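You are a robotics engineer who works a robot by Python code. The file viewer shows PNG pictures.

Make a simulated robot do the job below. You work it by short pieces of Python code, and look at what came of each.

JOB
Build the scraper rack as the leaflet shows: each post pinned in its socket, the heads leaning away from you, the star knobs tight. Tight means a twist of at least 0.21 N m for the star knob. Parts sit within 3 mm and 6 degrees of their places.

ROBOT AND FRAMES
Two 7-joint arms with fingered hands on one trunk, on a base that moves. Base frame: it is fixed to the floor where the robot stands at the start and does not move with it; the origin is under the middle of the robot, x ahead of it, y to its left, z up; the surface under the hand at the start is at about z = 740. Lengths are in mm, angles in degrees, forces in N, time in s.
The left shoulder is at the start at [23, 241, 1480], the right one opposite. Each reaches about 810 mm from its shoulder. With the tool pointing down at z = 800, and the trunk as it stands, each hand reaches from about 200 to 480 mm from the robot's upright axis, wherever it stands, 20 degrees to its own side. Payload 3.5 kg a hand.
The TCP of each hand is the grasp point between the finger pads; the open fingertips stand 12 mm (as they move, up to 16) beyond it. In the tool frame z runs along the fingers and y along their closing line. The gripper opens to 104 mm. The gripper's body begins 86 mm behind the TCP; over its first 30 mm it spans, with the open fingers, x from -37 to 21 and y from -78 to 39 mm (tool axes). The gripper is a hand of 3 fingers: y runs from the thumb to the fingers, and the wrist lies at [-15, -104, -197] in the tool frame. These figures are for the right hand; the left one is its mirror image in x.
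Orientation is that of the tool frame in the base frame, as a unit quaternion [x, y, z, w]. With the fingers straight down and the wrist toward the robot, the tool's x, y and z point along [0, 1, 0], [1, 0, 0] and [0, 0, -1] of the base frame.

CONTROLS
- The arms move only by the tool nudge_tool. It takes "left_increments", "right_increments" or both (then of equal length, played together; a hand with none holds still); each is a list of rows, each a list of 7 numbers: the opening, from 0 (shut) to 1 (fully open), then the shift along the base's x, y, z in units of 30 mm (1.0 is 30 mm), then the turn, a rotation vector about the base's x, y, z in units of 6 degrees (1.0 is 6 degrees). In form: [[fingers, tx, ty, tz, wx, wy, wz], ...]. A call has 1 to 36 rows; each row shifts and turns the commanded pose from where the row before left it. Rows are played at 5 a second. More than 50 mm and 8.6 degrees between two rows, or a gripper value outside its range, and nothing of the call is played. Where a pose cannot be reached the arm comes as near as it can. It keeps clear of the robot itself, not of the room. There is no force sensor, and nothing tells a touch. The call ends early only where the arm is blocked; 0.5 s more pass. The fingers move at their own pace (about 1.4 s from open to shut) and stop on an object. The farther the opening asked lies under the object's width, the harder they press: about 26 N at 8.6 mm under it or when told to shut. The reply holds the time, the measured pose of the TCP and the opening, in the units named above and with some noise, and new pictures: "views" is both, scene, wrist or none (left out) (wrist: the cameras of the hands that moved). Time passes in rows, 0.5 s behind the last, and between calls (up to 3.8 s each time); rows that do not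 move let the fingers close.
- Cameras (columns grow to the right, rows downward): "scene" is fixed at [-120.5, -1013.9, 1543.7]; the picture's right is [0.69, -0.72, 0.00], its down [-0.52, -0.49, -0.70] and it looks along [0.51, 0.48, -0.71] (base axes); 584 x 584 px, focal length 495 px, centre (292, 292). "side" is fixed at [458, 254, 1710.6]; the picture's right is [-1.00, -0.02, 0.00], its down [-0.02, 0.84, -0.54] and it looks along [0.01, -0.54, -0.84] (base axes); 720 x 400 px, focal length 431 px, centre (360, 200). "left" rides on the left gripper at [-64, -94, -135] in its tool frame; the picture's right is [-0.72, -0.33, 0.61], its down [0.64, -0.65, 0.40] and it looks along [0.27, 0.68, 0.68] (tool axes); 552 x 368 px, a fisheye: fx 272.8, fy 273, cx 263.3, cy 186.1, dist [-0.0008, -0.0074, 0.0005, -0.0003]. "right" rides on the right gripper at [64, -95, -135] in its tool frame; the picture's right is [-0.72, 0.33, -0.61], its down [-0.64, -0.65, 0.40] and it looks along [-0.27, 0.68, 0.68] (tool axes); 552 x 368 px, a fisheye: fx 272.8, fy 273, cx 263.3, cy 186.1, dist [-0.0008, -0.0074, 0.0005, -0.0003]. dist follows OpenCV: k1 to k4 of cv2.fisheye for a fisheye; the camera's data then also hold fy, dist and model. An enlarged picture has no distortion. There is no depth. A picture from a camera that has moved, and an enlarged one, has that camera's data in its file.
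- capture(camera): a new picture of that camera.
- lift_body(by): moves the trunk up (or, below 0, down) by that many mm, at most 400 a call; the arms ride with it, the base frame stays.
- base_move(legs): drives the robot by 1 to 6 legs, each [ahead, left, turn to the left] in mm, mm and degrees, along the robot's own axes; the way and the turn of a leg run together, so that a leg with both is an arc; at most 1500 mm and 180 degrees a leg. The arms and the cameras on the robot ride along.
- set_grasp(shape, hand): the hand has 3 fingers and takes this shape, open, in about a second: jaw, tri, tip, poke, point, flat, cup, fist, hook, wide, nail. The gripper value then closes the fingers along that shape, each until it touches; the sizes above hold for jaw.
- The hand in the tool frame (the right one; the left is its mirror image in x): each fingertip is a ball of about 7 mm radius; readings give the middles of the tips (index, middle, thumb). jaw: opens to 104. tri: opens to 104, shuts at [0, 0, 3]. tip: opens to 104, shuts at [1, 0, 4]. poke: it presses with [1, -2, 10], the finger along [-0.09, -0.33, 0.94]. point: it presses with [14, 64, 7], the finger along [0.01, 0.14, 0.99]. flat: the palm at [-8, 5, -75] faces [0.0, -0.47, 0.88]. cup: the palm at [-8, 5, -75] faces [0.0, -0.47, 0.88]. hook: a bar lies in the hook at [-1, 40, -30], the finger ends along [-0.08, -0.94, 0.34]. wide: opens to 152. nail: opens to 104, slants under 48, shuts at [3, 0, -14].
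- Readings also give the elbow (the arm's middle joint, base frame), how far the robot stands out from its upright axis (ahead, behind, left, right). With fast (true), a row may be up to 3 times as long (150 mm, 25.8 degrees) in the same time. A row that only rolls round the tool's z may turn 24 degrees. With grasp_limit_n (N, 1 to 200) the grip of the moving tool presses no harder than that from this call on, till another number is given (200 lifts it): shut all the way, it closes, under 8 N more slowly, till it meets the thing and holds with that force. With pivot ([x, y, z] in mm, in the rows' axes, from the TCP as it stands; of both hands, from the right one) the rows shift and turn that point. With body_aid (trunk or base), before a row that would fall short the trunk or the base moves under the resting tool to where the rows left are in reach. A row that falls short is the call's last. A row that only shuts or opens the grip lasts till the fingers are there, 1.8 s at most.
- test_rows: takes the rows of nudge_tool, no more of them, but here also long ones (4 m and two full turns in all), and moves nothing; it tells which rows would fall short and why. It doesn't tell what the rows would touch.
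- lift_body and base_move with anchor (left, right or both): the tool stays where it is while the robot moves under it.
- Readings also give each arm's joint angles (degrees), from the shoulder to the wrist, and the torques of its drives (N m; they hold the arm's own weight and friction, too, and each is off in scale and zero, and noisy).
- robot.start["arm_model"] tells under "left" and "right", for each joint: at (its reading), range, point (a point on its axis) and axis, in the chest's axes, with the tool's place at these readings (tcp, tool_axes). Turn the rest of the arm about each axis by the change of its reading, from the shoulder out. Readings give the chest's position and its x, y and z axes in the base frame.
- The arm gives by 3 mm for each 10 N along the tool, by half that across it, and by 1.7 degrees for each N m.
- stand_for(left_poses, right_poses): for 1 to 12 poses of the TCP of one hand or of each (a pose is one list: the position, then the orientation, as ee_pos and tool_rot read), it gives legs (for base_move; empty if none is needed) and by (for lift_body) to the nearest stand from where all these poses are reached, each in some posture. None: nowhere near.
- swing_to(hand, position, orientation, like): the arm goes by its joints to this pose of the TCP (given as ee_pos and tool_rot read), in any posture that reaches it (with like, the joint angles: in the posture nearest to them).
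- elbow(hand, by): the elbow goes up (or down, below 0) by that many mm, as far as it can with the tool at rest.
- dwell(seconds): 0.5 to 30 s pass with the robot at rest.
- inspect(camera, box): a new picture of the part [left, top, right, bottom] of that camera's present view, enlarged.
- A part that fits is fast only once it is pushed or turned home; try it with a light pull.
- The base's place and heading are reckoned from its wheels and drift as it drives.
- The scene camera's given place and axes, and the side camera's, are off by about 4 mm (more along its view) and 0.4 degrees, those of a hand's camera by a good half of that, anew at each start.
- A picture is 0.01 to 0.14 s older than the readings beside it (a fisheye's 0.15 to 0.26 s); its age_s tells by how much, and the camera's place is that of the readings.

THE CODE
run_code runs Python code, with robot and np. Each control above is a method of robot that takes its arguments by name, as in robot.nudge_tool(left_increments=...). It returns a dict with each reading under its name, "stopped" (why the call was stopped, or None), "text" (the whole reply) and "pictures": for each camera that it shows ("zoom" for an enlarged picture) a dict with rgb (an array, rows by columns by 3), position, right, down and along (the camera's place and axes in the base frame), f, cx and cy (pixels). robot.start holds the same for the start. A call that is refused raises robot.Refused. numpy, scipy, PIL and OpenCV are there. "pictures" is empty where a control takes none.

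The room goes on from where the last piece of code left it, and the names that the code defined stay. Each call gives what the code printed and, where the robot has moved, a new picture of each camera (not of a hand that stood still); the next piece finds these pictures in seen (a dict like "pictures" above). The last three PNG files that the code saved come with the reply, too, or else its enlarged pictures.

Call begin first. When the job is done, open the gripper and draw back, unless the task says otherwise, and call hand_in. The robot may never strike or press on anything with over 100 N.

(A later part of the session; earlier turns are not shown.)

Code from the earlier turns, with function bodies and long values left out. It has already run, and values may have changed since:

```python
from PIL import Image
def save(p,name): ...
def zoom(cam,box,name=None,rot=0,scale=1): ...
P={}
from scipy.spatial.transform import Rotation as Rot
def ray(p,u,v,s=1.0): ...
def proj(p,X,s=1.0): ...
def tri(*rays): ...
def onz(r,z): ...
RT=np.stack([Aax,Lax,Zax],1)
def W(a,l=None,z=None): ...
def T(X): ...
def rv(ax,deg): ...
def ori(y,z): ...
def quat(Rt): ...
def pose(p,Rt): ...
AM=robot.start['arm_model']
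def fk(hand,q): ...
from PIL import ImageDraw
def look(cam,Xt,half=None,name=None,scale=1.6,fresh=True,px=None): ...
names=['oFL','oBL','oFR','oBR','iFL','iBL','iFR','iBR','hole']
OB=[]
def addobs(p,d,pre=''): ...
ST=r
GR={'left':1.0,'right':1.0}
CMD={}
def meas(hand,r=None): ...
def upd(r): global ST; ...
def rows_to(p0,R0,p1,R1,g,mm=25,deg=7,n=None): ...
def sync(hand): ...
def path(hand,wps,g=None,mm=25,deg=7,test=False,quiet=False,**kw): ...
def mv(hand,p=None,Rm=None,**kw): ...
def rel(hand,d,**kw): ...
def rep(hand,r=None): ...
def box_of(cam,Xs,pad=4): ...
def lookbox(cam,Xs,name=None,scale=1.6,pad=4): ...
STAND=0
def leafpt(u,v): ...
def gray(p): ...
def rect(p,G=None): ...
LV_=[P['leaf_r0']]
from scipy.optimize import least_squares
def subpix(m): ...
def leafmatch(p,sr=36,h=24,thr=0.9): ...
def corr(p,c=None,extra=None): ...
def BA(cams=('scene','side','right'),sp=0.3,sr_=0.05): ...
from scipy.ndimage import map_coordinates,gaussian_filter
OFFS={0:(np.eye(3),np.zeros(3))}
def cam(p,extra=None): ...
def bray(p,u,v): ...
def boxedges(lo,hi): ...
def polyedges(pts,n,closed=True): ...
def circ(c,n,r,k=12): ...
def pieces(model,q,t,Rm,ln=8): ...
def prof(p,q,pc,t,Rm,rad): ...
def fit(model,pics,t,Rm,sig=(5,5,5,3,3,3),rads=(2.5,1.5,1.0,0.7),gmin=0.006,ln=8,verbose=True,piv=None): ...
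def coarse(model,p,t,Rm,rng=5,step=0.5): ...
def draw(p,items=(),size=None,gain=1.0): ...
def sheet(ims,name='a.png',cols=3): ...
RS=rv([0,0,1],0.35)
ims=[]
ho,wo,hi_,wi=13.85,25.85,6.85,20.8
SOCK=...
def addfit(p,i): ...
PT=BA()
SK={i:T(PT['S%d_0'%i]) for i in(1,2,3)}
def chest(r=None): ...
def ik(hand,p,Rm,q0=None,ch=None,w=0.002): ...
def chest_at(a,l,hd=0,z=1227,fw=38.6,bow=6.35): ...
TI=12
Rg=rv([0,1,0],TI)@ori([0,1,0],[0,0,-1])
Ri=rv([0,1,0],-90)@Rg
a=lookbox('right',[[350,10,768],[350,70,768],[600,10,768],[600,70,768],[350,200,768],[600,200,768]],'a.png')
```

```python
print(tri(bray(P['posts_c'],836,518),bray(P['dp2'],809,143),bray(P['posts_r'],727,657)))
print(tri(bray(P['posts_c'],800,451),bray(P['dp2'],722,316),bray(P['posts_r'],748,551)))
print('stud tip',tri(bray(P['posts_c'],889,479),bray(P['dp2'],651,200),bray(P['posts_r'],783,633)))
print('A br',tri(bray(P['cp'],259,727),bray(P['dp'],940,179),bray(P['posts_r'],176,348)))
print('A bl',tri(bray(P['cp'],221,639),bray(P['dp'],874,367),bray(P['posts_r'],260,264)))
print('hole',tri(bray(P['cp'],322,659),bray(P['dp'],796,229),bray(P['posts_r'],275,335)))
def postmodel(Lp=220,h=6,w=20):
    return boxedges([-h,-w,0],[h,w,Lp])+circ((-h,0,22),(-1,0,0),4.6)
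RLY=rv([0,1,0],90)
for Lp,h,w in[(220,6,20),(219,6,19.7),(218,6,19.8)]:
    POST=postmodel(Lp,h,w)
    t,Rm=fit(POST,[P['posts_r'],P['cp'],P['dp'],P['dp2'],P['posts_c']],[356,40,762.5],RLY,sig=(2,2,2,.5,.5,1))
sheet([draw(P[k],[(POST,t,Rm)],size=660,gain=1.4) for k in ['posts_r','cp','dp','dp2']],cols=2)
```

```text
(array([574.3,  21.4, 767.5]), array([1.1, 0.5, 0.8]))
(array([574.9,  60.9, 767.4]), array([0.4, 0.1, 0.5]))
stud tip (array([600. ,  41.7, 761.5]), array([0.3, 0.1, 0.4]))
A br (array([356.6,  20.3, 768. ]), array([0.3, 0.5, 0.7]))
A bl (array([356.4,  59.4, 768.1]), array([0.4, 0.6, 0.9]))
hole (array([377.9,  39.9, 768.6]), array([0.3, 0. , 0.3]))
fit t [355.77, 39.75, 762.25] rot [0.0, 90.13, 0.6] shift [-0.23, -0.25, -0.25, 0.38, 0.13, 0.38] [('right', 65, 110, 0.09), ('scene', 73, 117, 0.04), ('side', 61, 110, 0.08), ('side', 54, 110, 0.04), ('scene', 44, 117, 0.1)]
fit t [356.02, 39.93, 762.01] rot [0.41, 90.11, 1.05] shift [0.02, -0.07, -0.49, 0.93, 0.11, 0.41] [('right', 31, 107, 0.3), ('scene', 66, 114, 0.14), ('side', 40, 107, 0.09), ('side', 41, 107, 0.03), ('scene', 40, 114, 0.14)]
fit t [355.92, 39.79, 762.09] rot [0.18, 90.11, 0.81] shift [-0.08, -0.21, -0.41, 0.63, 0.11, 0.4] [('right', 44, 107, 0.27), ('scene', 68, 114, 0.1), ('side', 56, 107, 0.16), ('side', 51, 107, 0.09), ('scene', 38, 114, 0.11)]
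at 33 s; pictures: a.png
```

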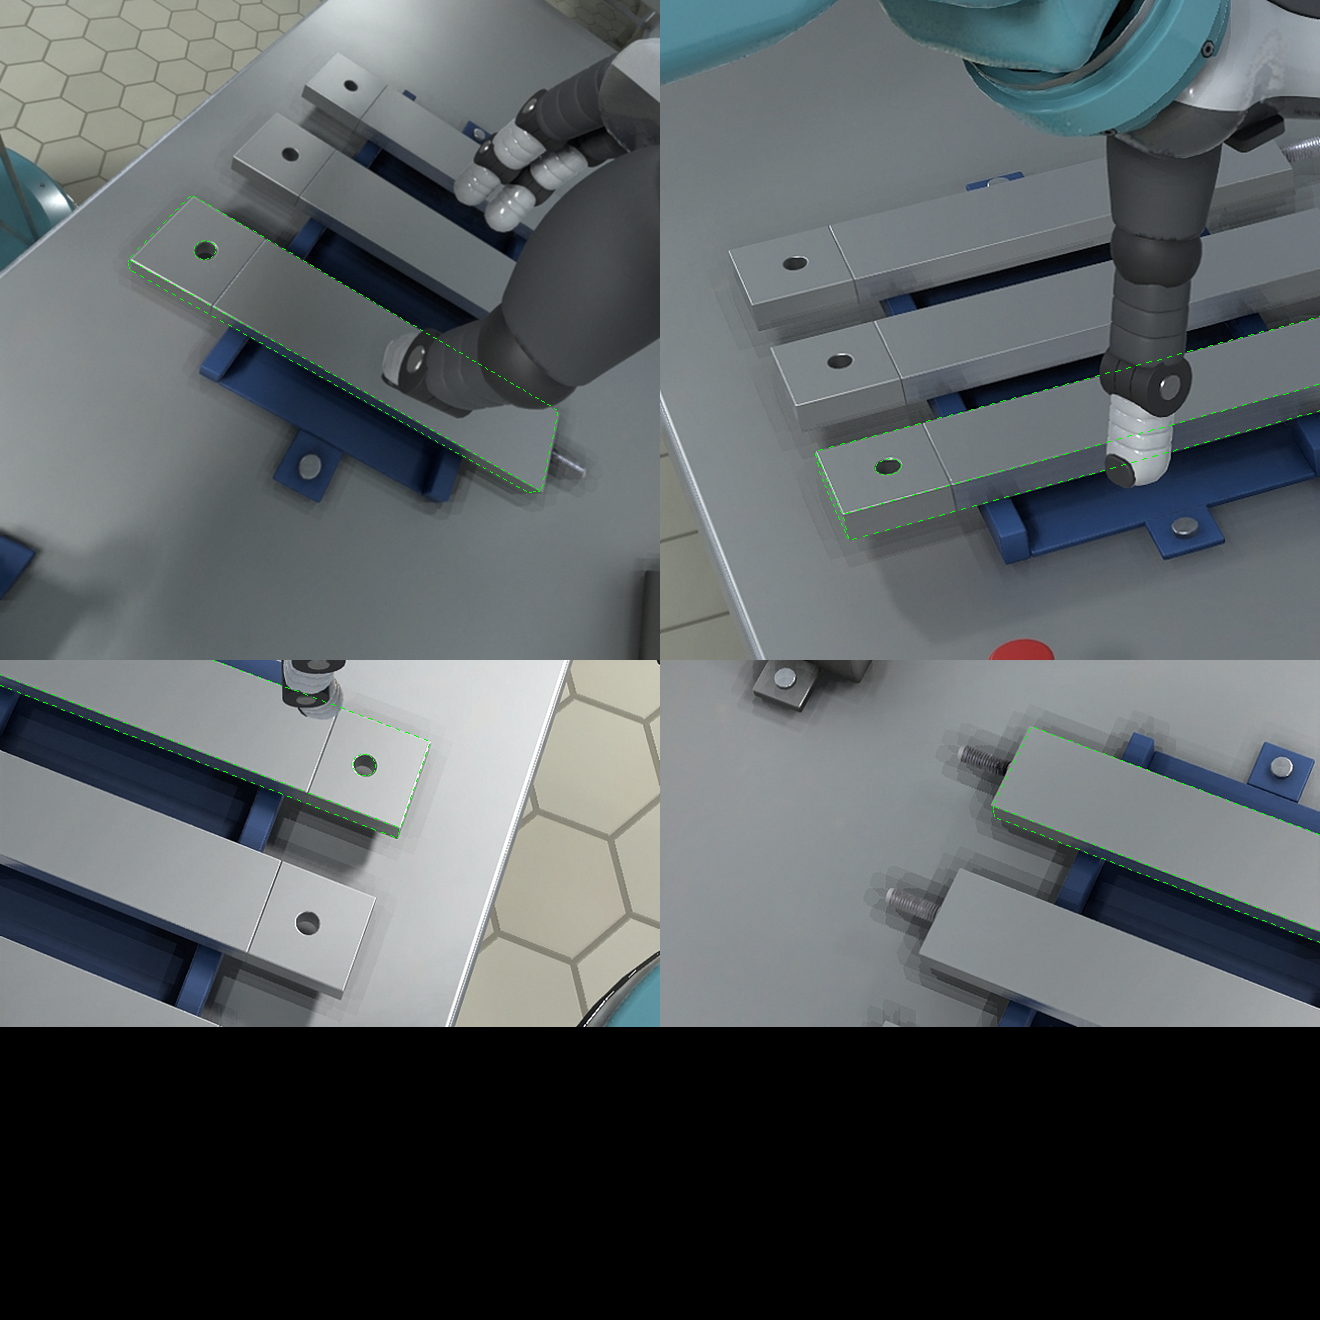

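```python
POST=postmodel(220,6,20)
Rg=rv([0,0,1],0.43)@rv([0,1,0],TI)@ori([0,1,0],[0,0,-1])
def settle(hand,p,Rm,n=2,tol=0.35,rtol=0.15,**kw):
    # nudge the command so that the measured pose comes to p,Rm (free air only)
    for i in range(n):
        pm,Rr=meas(hand); e=np.array(p)-pm; dR=Rm@Rr.T
        if np.linalg.norm(e)<tol and Rot.from_matrix(dR).magnitude()<np.radians(rtol): break
        mv(hand,CMD[hand][0]+e,dR@CMD[hand][1],quiet=True,**kw); upd(robot.dwell(seconds=0.5))
    pm,Rr=meas(hand); print('settled',pm,'off',pm-np.array(p),np.round(Rot.from_matrix(Rr@Rm.T).as_rotvec()*180/np.pi,2).tolist(),'cmd-off',CMD[hand][0]-pm)
mv('right',[467,40.8,790],Rg,g=0.5,mm=15); upd(robot.dwell(seconds=0.5)); rep('right')
settle('right',[467,40.8,790],Rg)
rel('right',[0,0,-24],mm=6); upd(robot.dwell(seconds=0.5)); rep('right')
a=look('right',[467,40,765],half=70); b=look('side',[467,40,775],half=60)
sheet([draw(a,size=600,gain=1.4),draw(b,size=800)],cols=2)
```

```text
right p=[465.3  39.4 789.8] w=52.6 q=[32, 24, -30, 83, 66, -76, -44] tq=[8.91, 2.44, 4.28, 4.42, 0.52, 0.31, 0.05] zc=1227.4 | err=[-1.7 -1.4 -0.2] rot=[-0.2, 0.23, -0.34]
right p=[465.3  39.4 790.2] w=52.6 q=[32, 24, -30, 83, 66, -76, -44] tq=[9.14, 2.99, 4.24, 4.27, 0.59, 0.24, 0.01] zc=1227.4 | err=[-1.7 -1.4  0.2] rot=[-0.2, 0.23, -0.34]
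settled [466.8  39.9 789.5] off [-0.2 -0.9 -0.5] [0.15, -0.06, 0.21] cmd-off [-0.2  1.4  0.3]
right p=[466.9  41.3 768.3] w=52.6 q=[31, 22, -30, 79, 66, -74, -48] tq=[7.87, 2.9, 3.01, 3.3, 0.11, 0.26, 0.04] zc=1227.5 | err=[0.3 0.1 2.5] rot=[0.15, -0.23, -0.04]
right p=[466.9  41.4 768.4] w=52.1 q=[31, 23, -30, 79, 66, -73, -48] tq=[7.44, 2.9, 3.33, 3.23, 0.09, 0.24, 0.0] zc=1227.4 | err=[0.3 0.1 2.6] rot=[0.18, -0.36, -0.02]
at 38 s; pictures: scene, right, side, a.png
```

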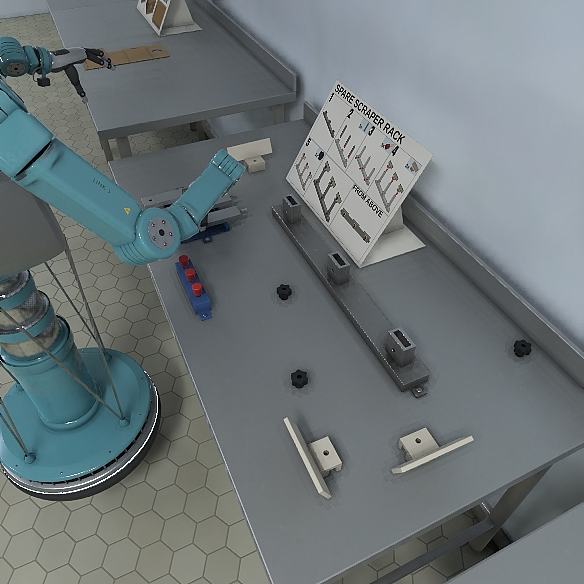

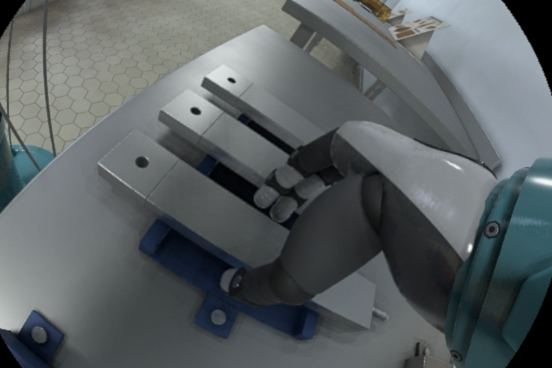

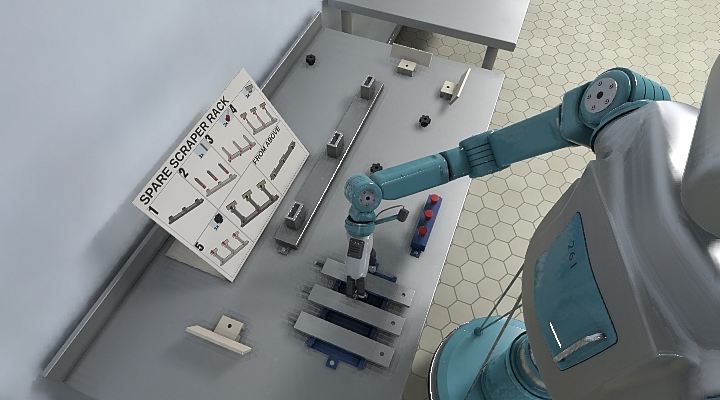

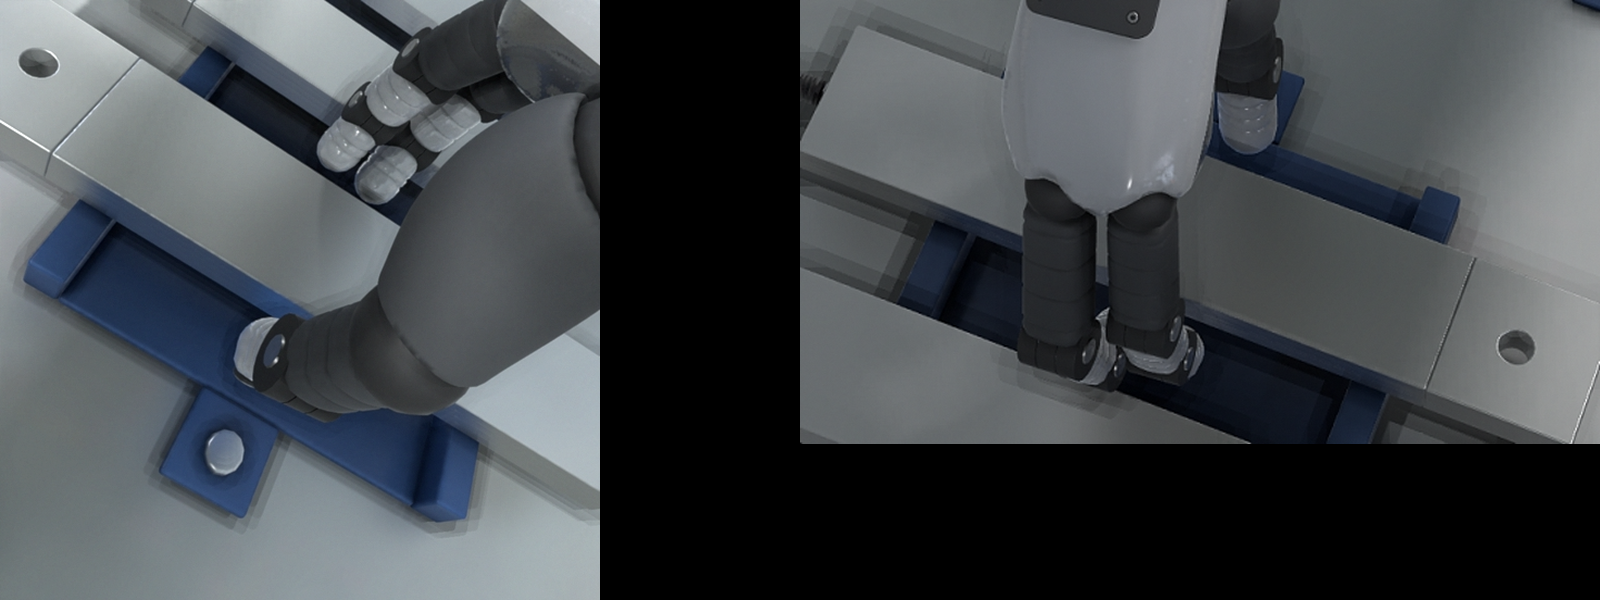

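```python
tB0,RB0=fit(POST,[P['posts_r'],P['cp'],P['dp'],P['dp2'],P['posts_c']],[355.3,109.6,762.2],rv([0,0,1],.4)@RLY,sig=(2,2,2,.5,.5,1))
tC0,RC0=fit(POST,[P['posts_r'],P['cp'],P['posts_c']],[354.8,179.4,762.2],rv([0,0,1],.4)@RLY,sig=(2,2,2,.5,.5,1))
def postpics():
    return [lookbox('right',[[350,10,768],[350,200,768],[470,10,768],[470,200,768]]),lookbox('side',[[350,10,768],[350,200,768],[600,10,768],[600,200,768]])]
pp=postpics(); fit(POST,pp,tB0,RB0,sig=(2,2,2,.5,.5,1))
def grip(hand,g,n=1,**kw):
    GR[hand]=g; r=upd(robot.nudge_tool(**{hand+'_increments':[[g,0,0,0,0,0,0]]*n},**kw)); rep(hand); return r
grip('right',0.44,3); print(ST['right_fingertips'])
```

```text
fit t [355.32, 109.43, 762.16] rot [0.12, 90.1, 0.74] shift [0.02, -0.17, -0.04, 0.55, 0.11, -0.0] [('right', 17, 110, 0.37), ('scene', 76, 117, 0.11), ('side', 66, 110, 0.07), ('side', 37, 110, 0.03), ('scene', 31, 117, 0.19)]
fit t [354.62, 176.48, 764.29] rot [-0.31, 90.47, 1.01] shift [-0.18, -2.92, 2.09, 0.45, 0.48, 0.44] [('right', 32, 110, 0.16), ('scene', 74, 117, 0.09), ('scene', 37, 117, 0.14)]
fit t [355.4, 109.82, 763.63] rot [0.08, 90.24, 0.65] shift [0.08, 0.39, 1.47, -0.09, 0.14, -0.04] [('right', 44, 110, 0.08), ('side', 99, 110, 0.04)]
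right p=[466.7  40.8 766.9] w=46.1 q=[31, 22, -30, 79, 65, -74, -48] tq=[9.39, 2.43, 4.09, 4.39, 0.67, 0.27, 0.04] zc=1227.4 | err=[ 0.1 -0.5  1.1] rot=[-0.21, -0.08, 0.13]
[[5.2, 29.9, 3.2], [-10.3, 30.2, 4.0], [0.9, -30.5, 2.8]]
at 40 s; pictures: scene, right, side, 120_zoom.png, 121_zoom.png
```

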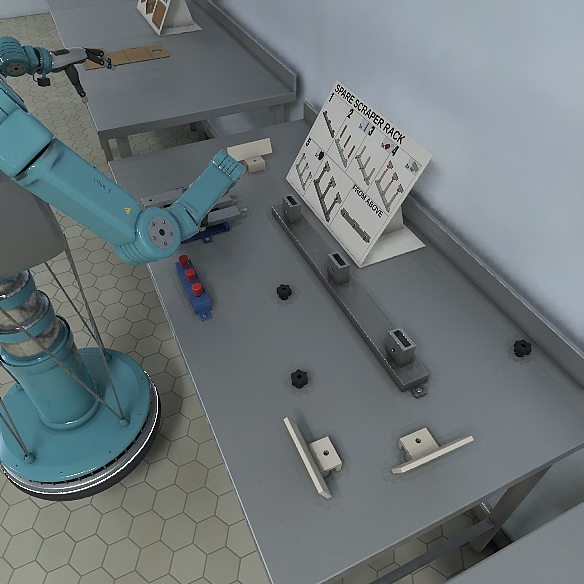

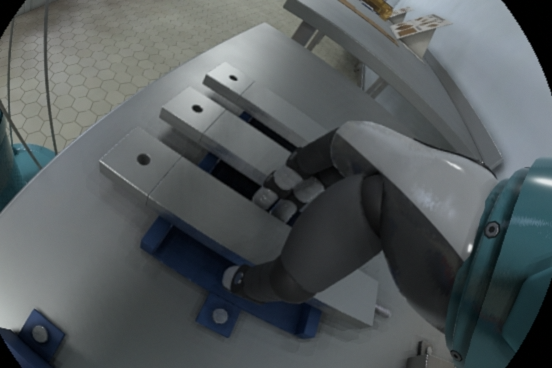

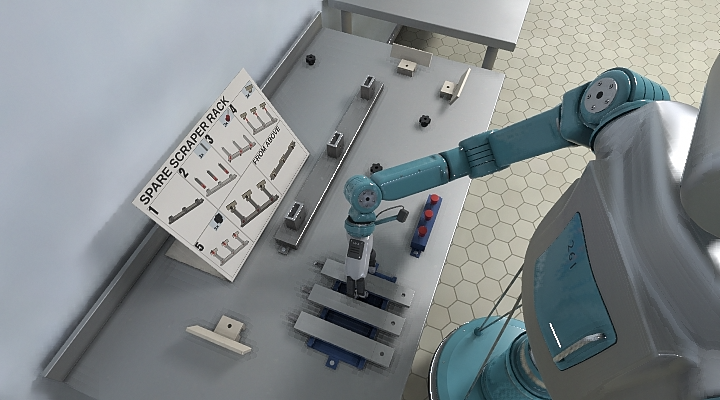

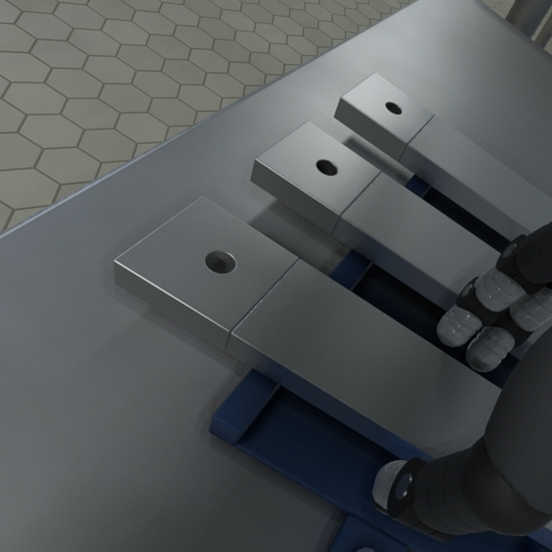

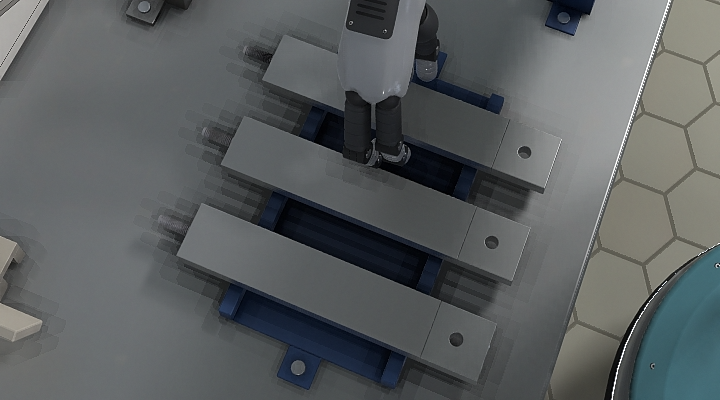

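```python
grip('right',0.0,1); upd(robot.dwell(seconds=0.5)); print(ST['right_fingertips'])
rel('right',[0,0,30],mm=6)
rel('right',[0,0,70],mm=15); upd(robot.dwell(seconds=0.5)); print(ST['right_fingertips'])
def tool(hand):
    p,Rm=meas(hand); Ro,to=OFFS[STAND]; return Ro@p+to,Ro@Rm
def corners(t,Rm,lo,hi): return [t+Rm@np.array([x,y,z]) for x in(lo[0],hi[0]) for y in(lo[1],hi[1]) for z in(lo[2],hi[2])]
t=np.array([355.8,39.75,862.2]);Rm=rv([0,0,1],.43)@RLY
cs=corners(t,Rm,[-10,-25,-5],[10,25,245])
a=lookbox('right',cs); b=lookbox('side',cs)
t,Rm=fit(POST,[a,b],t,Rm,rads=(4,2.5,1.5,1,.7),piv=[0,0,110])
tp,tR=tool('right'); HP=(tR.T@(t-tp),tR.T@Rm); print(HP[0],Rot.from_matrix(HP[1]).as_euler('xyz',degrees=True))
sheet([draw(a,[(POST,t,Rm)],size=600,gain=1.3),draw(b,[(POST,t,Rm)],size=800)],cols=2)
```

```text
right p=[466.6  41.  766.8] w=32.3 q=[31, 22, -30, 79, 65, -74, -48] tq=[9.71, 2.61, 4.18, 4.33, 0.42, 0.12, 0.03] zc=1227.4 | err=[ 0.  -0.3  1. ] rot=[-0.21, -0.08, 0.13]
[[4.7, 23.7, 4.4], [-11.2, 24.0, 3.7], [0.3, -24.9, 2.8]]
right p=[466.3  40.1 796.3] w=31.4 q=[32, 24, -30, 84, 66, -77, -43] tq=[10.07, 2.61, 5.04, 4.91, 0.94, 0.31, 0.06] zc=1227.4 | err=[-0.3 -1.1  0.5] rot=[-0.21, -0.08, 0.13]
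right p=[466.9  40.1 867.1] w=20.4 q=[35, 26, -27, 94, 67, -85, -34] tq=[9.33, 2.13, 4.32, 3.67, 0.55, 0.4, -0.03] zc=1226.1 | err=[ 0.3 -1.2  1.3] rot=[-0.3, -0.22, 0.14]
[[6.0, 9.0, 4.1], [-10.7, 8.9, 3.3], [0.0, -8.2, 2.7]]
fit t [352.69, 40.72, 862.57] rot [-4.27, 90.16, -4.31] shift [-3.11, 0.07, -0.07, -5.46, 0.21, -0.46] [('right', 33, 110, 0.08), ('side', 43, 110, 0.04)]
[110.3   1.4  28. ] [ 156.3  -77.4 -155. ]
at 45 s; pictures: scene, right, side, a.png
```

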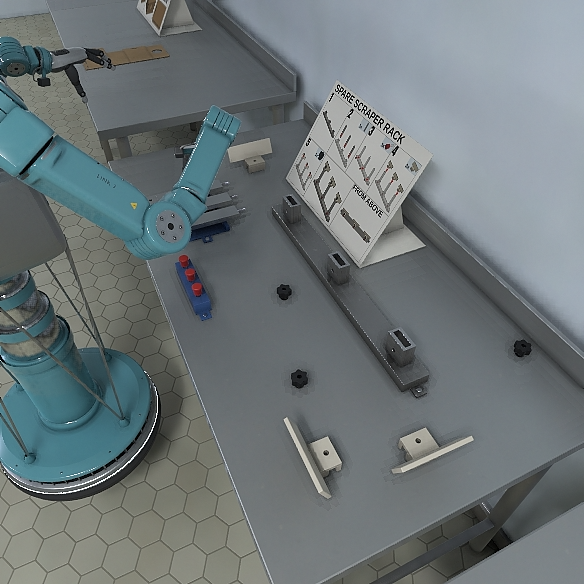

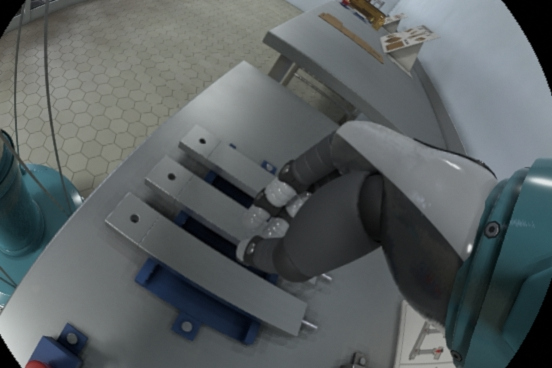

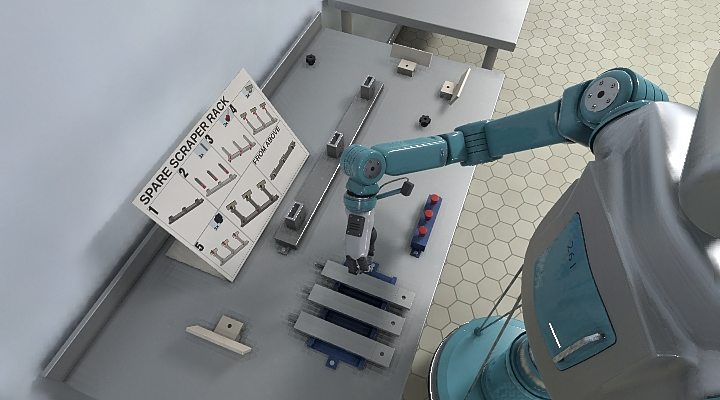

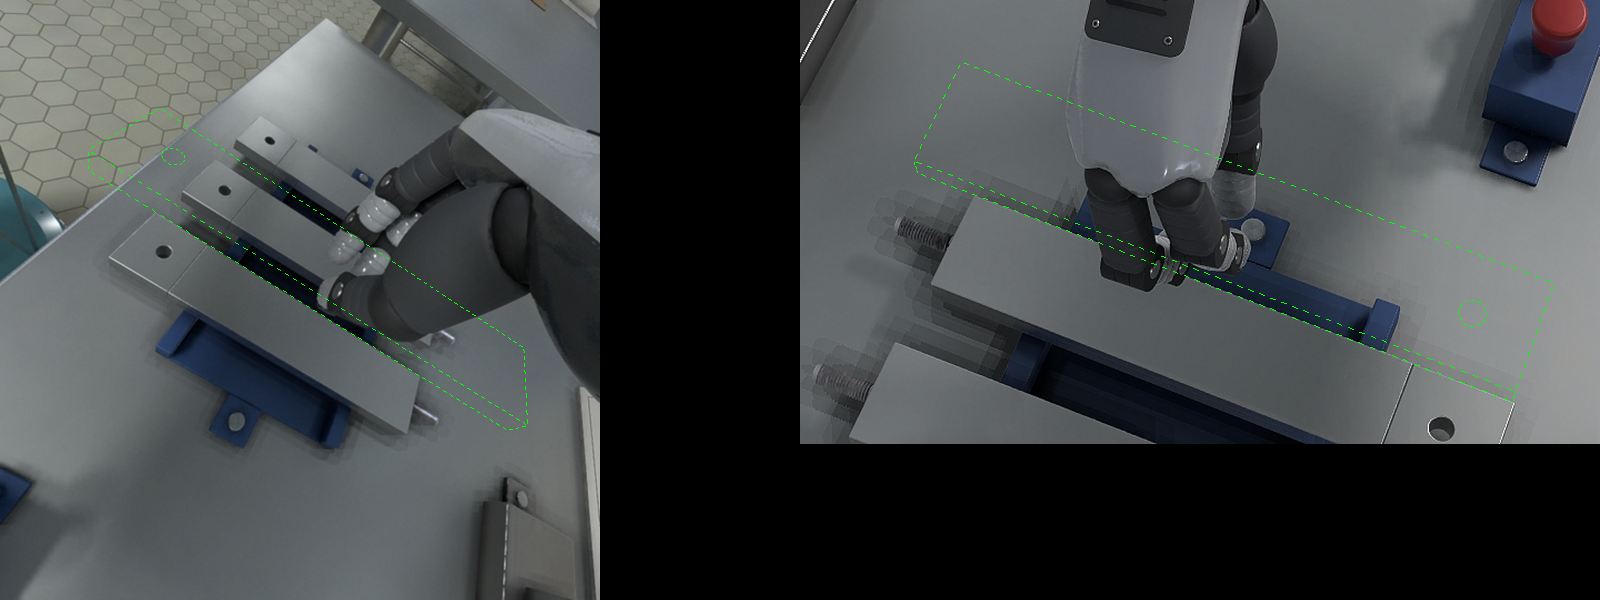

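```python
upd(robot.dwell(seconds=0.5)); rep('right'); print(ST['right_fingertips'])
def tips(hand):
    tp,tR=tool(hand); return np.array(ST[hand+'_fingertips'])@tR.T+tp
def drawtips(im,p,hand='right',r=7.5):
    dr=ImageDraw.Draw(im); q=cam(p); s=im.width/p['rgb'].shape[1]
    for X in tips(hand):
        d=X-q['position'];d/=np.linalg.norm(d)
        uv=proj(q,np.array([e[0] for e in circ(X,d,r,24)]),s)
        for u in uv: dr.ellipse([u[0]-1,u[1]-1,u[0]+1,u[1]+1],fill=(255,0,0))
    return im
pp=postpics(); tA,RA=fit(POST,pp,[355.8,39.75,762.2],rv([0,0,1],.43)@RLY,sig=(5,5,.3,.5,.5,3),rads=(5,3,2,1,.7),piv=[0,0,110])
tp,tR=tool('right')
a=look('right',tp,half=45); b=look('side',tp,half=45)
sheet([drawtips(draw(a,size=700,gain=1.5),a),drawtips(draw(b,size=800,gain=1.3),b),draw(pp[0],[(POST,tA,RA)],size=500),draw(pp[1],[(POST,tA,RA)],size=800)],cols=2)
```

```text
right p=[466.3  40.7 867.5] w=0.2 q=[35, 26, -27, 94, 67, -85, -34] tq=[9.54, 2.73, 4.56, 3.96, 0.53, 0.33, 0.01] zc=1226.1 | err=[-0.3 -0.5  1.7] rot=[-0.21, -0.08, 0.13]
[[7.5, 2.2, 3.4], [-11.1, 3.0, 1.9], [-0.2, -0.2, 0.9]]
fit t [353.38, 42.5, 766.83] rot [-0.55, 91.7, 0.74] shift [-2.48, 3.5, 1.36, 0.12, 1.7, 0.39] [('right', 44, 110, 0.08), ('side', 25, 110, 0.17)]
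at 45 s; pictures: scene, side, a.png
```

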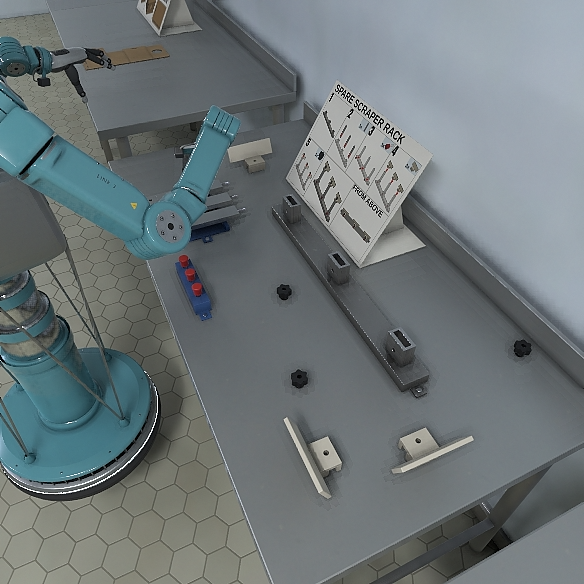

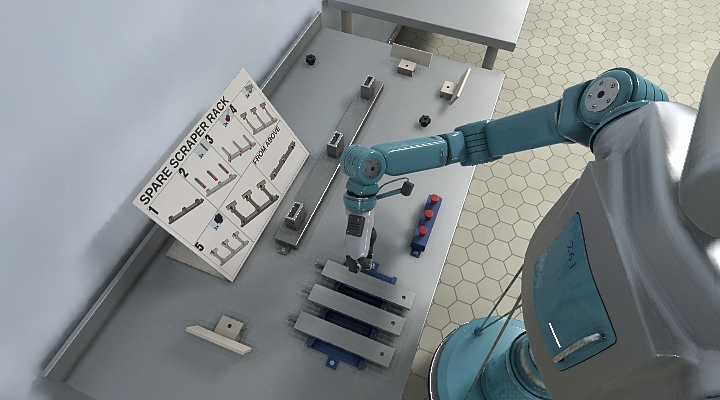

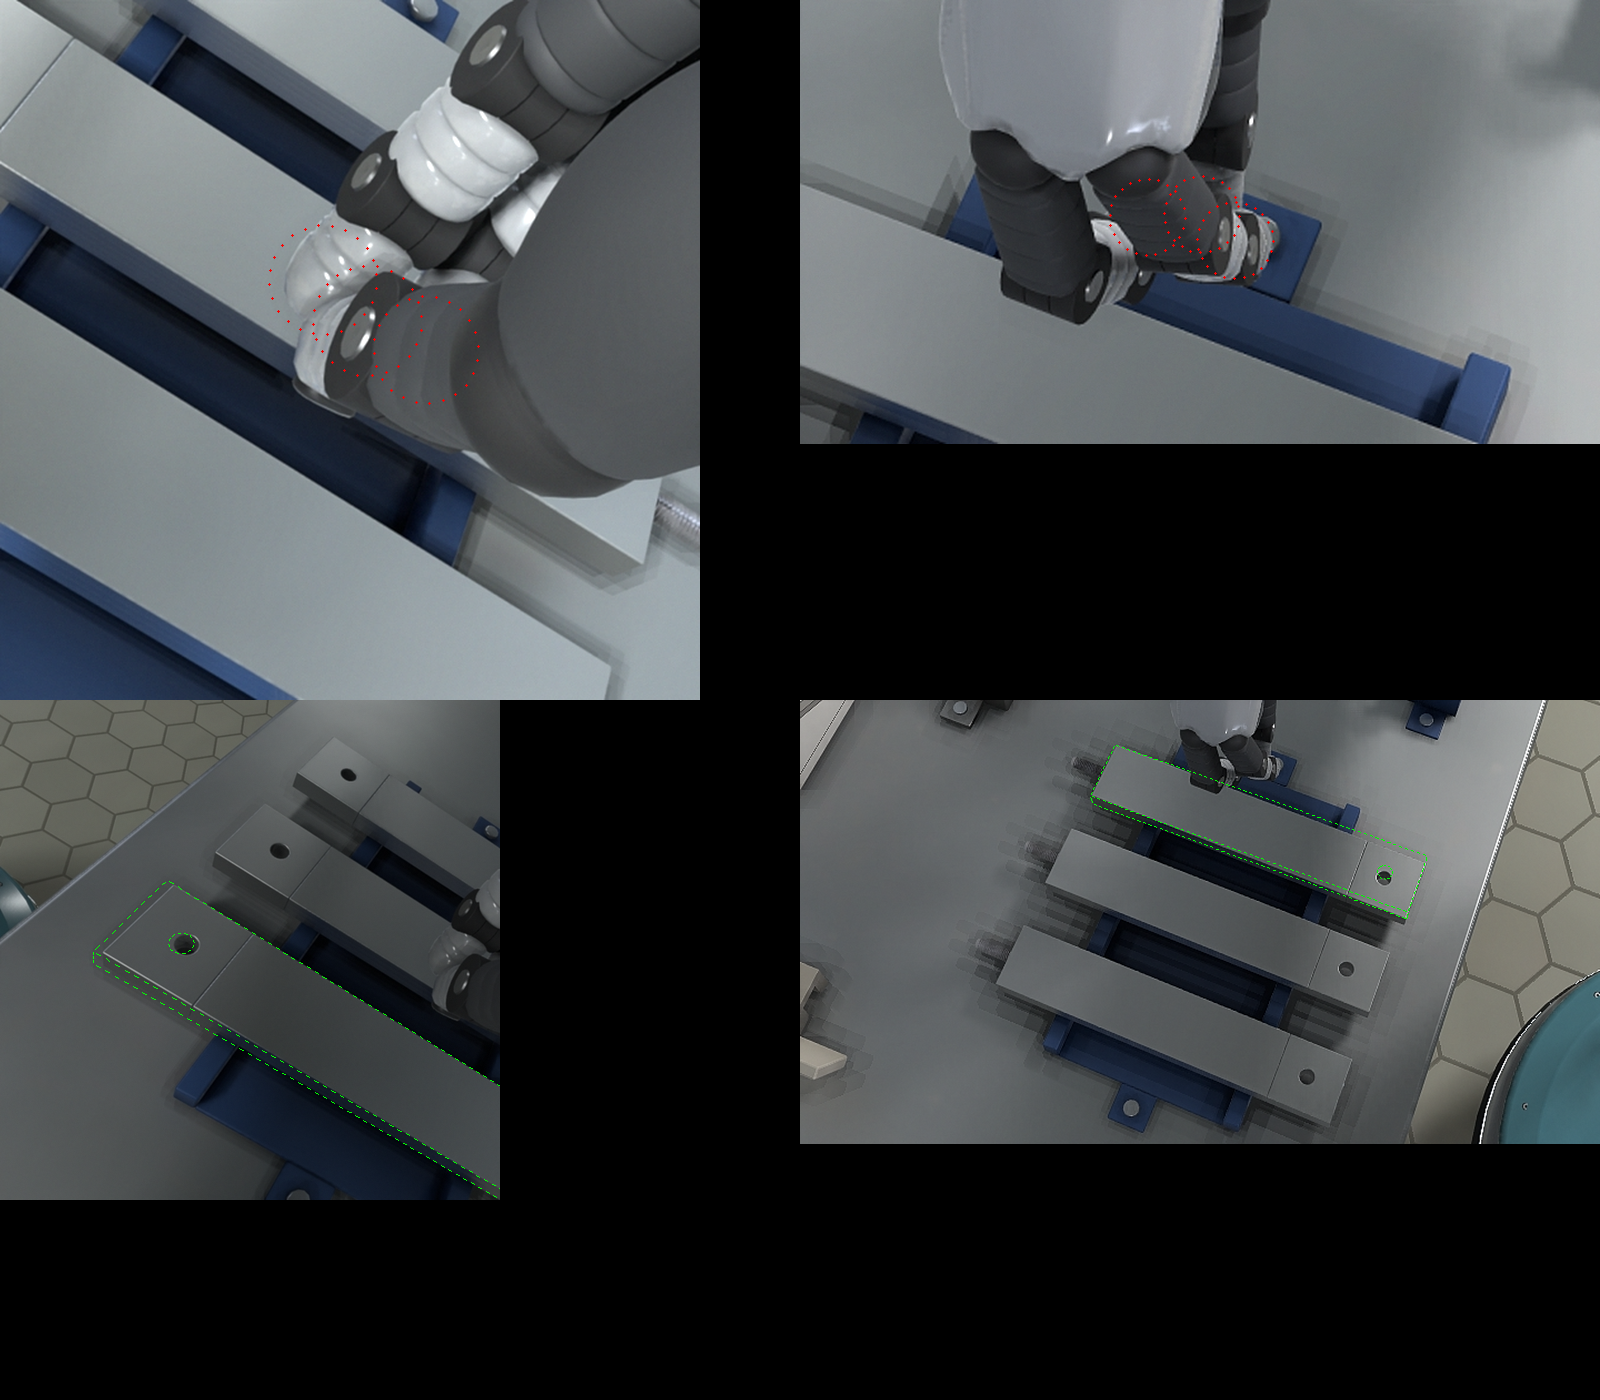

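```python
pv=np.array([560,-250,950.]); cpos=cam(P['c1'])['position']; xd=(cpos-pv)/np.linalg.norm(cpos-pv); print(xd)
# tool -x toward the scene camera, fingers forward-down
zt=np.array([1,-0.5,-0.9]); zt-=xd*(zt@xd); zt/=np.linalg.norm(zt); Rv=np.stack([-xd,np.cross(zt,-xd),zt],1); print(Rv*100)
q,e=ik('right',pv,Rv); print(q,e)
Rv2=np.stack([xd,np.cross(zt,xd),zt],1); q,e=ik('right',pv,Rv2); print(q,e)
for zz in [[0.3,0,-1],[0,-0.5,-1],[1,0,-0.3]]:
    zt=np.array(zz,float); zt-=xd*(zt@xd); zt/=np.linalg.norm(zt); R_=np.stack([-xd,np.cross(zt,-xd),zt],1); print(zz,R_[:,1]*100,R_[:,2]*100,*ik('right',pv,R_))
```

```text
[-0.3 -0.7  0.6]
[[ 30.3  71.3  63.2]
 [ 74.1  24.  -62.7]
 [-59.9  65.9 -45.6]]
[-10.6  22.4  -5.6 123.2 -65.  -59.5  40.1] 0.019195682161145863
[ 100.5   49.4 -119.6  102.4   72.3 -101.5  -87.3] 0.02255150713761433
[0.3, 0, -1] [ 94.6 -15.8  28.4] [ 11.6 -65.2 -74.9] [ 13.6   3.9   2.7 120.6 -50.  -87.1   3.8] 0.022488115216615586
[0, -0.5, -1] [ 95.1 -27.7  13.9] [ -6.3 -61.1 -78.9] [  94.9   57.8 -113.1  114.9   37.6 -108.8   87.7] 0.048200914105107906
[1, 0, -0.3] [24.  54.8 80.1] [ 92.2 -38.7  -1.2] [-18.2  23.3   1.4 103.4  52.1  46.3 -76.4] 0.00556613058822285
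at 45 s; pictures: none, as the robot has not moved
```

```python
wps=[([520,-100,940],ori([1,1,0],[0.2,0,-1])),([540,-200,960],ori([1,0.3,0.3],[0.4,-0.2,-1])),(pv,Rv)]
path('right',wps,g=0.5,test=True)
path('right',wps,g=0.5)
ims=[]
for g in [0.75,0.5,0.37,0.2]:
    grip('right',g,2); upd(robot.dwell(seconds=0.5)); print(ST['right_fingertips'])
    tp,tR=tool('right'); a=look('scene',tp-tR[:,2]*35,half=75)
    im=drawtips(draw(a,size=640,gain=1.4),a); dr=ImageDraw.Draw(im); s=640/584
    for y in range(-60,61,10):
        for z in range(-80,21,10):
            u=proj(cam(a),tp+tR@np.array([0,y,z]),s)[0]; k=2 if (y==0 or z==0) else 1; dr.ellipse([u[0]-k,u[1]-k,u[0]+k,u[1]+k],fill=(0,255,0))
    ims.append(im)
sheet(ims,cols=2)
```

```text
20 every row is in reach
right fingertips at the last pose, as now bent (base frame): [[437.0, -437.0, 947.0], [427.0, -446.0, 958.0], [430.0, -440.0, 951.0]]
right p=[ 560.4 -250.7  949.7] w=50.7 q=[-11, 19, -3, 123, -66, -56, 39] tq=[2.23, 4.0, 2.86, 5.04, -0.63, 0.31, 0.09] zc=1226.3 | err=[ 0.4 -0.7 -0.3] rot=[0.08, 0.1, -0.12]
right p=[ 560.4 -251.   950. ] w=78.0 q=[-11, 19, -3, 124, -66, -56, 38] tq=[2.7, 4.22, 2.97, 5.03, -0.58, 0.23, 0.05] zc=1226.3 | err=[ 0.4 -1.   0. ] rot=[0.08, 0.1, -0.12]
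[[5.7, 45.1, 3.6], [-11.6, 46.1, 3.9], [0.0, -47.2, 3.4]]
right p=[ 560.4 -251.   950. ] w=51.3 q=[-11, 19, -3, 124, -66, -56, 38] tq=[2.46, 3.94, 2.94, 4.98, -0.59, 0.23, 0.04] zc=1226.3 | err=[ 0.4 -1.   0. ] rot=[0.08, 0.1, -0.12]
[[6.7, 32.8, 3.9], [-10.6, 33.1, 3.8], [-0.1, -33.9, 3.2]]
right p=[ 560.4 -251.   950. ] w=36.0 q=[-11, 19, -3, 124, -66, -56, 38] tq=[2.48, 3.94, 2.92, 4.98, -0.59, 0.22, 0.05] zc=1226.3 | err=[ 0.4 -1.   0. ] rot=[0.08, 0.1, -0.12]
[[5.5, 26.8, 4.7], [-11.2, 25.7, 3.9], [0.3, -28.0, 3.7]]
right p=[ 560.4 -251.   950. ] w=21.7 q=[-11, 19, -3, 124, -66, -56, 38] tq=[2.43, 3.93, 2.96, 4.95, -0.6, 0.26, 0.05] zc=1226.3 | err=[ 0.4 -1.   0. ] rot=[0.08, 0.1, -0.12]
[[5.7, 17.5, 3.6], [-11.2, 17.6, 4.0], [-0.8, -18.6, 2.6]]
at 56 s; pictures: scene, right, side, a.png
```

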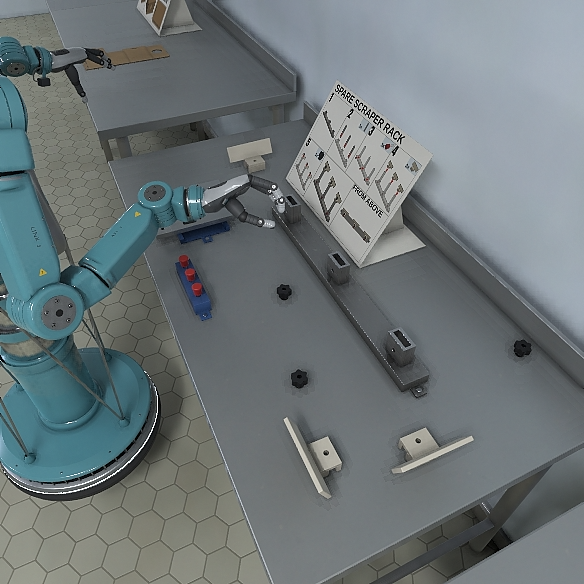

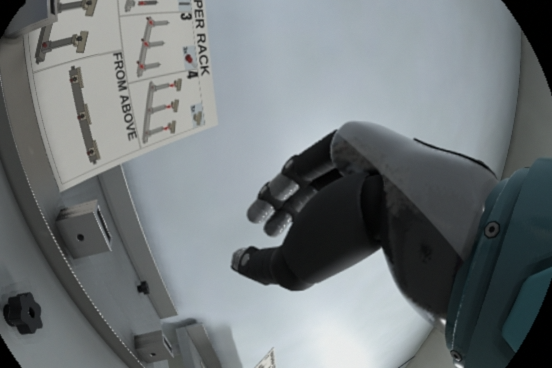

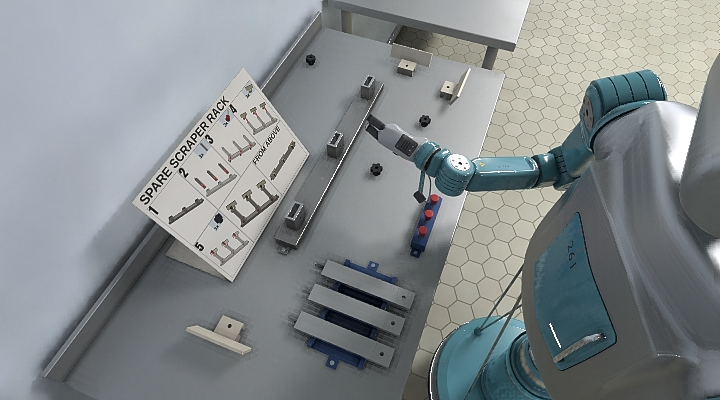

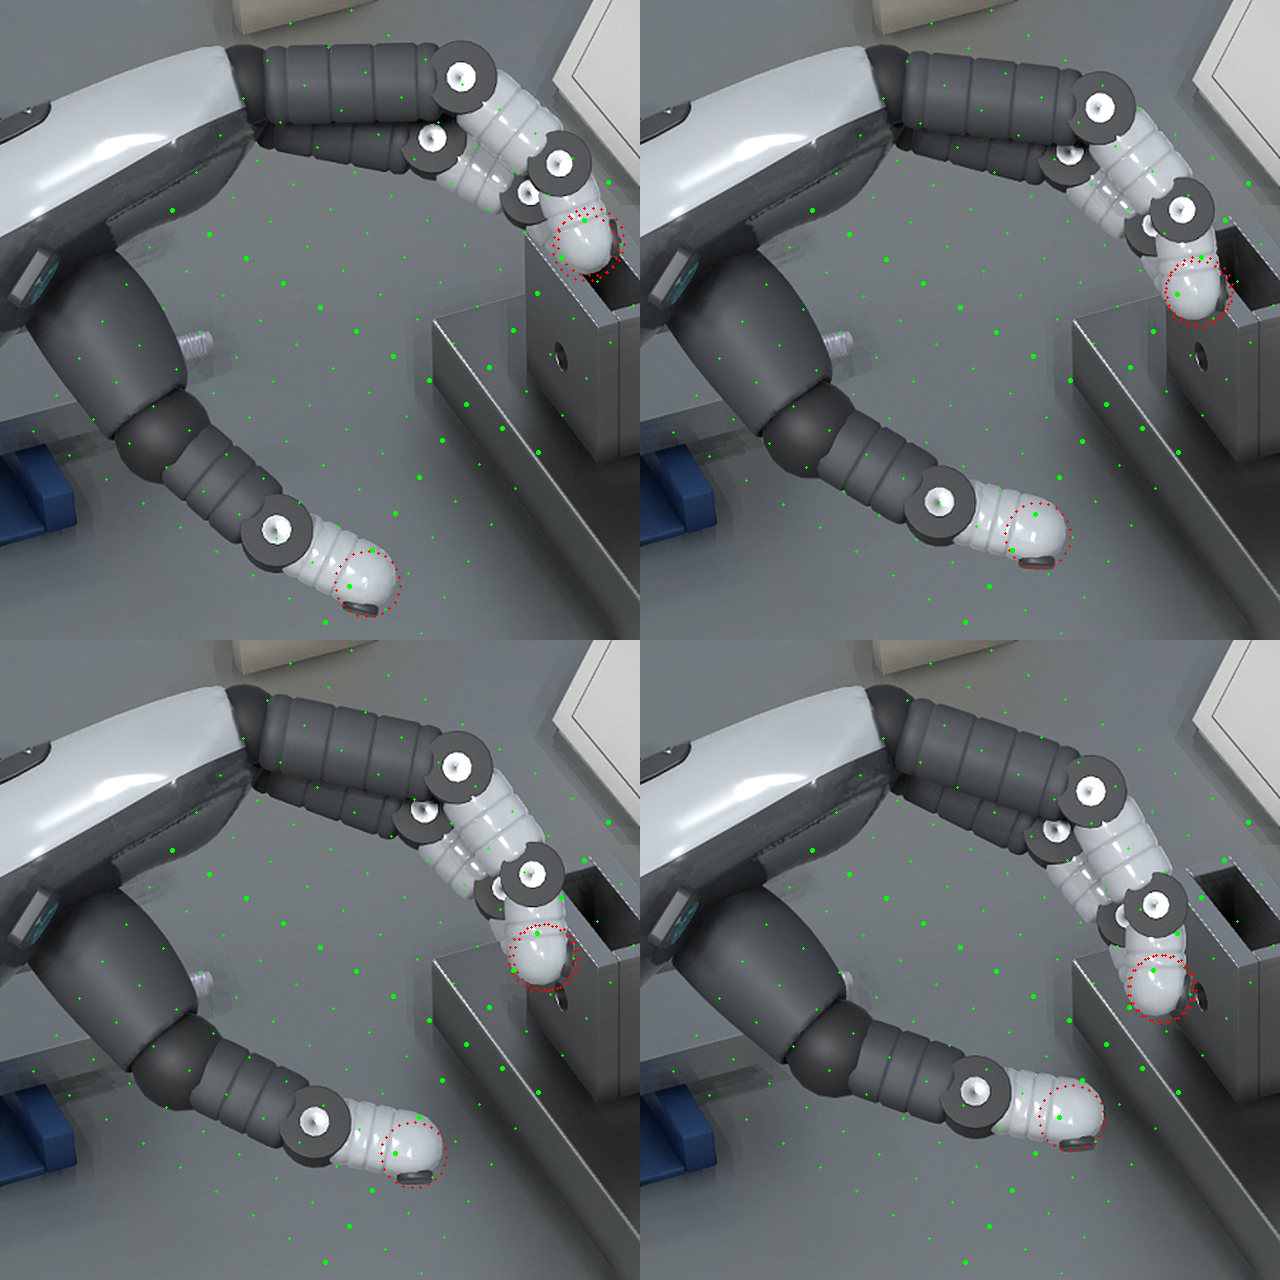

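```python
P['pp_side']=lookbox('side',[[350,10,768],[350,200,768],[600,10,768],[600,200,768]])
P['pp_scene']=lookbox('scene',[[350,10,768],[350,200,768],[600,10,768],[600,200,768]])
TI=5
Rg=rv([0,0,1],0.43)@rv([0,1,0],TI)@ori([0,1,0],[0,0,-1])
wps=[([540,-200,960],ori([1,0.3,0.3],[0.4,-0.2,-1])),([520,-80,940],ori([1,1,0],[0.2,0,-1])),([467,60,880],Rg),([466,180,830],Rg)]
path('right',wps+[([466,180,766],Rg)],g=0.52,test=True)
```

```text
28 every row is in reach
right fingertips at the last pose, as now bent (base frame): [[498.0, 15.0, 763.0], [515.0, 10.0, 761.0], [491.0, -20.0, 763.0]]
at 56 s; pictures: scene, side, 156_zoom.png, 157_zoom.png
```

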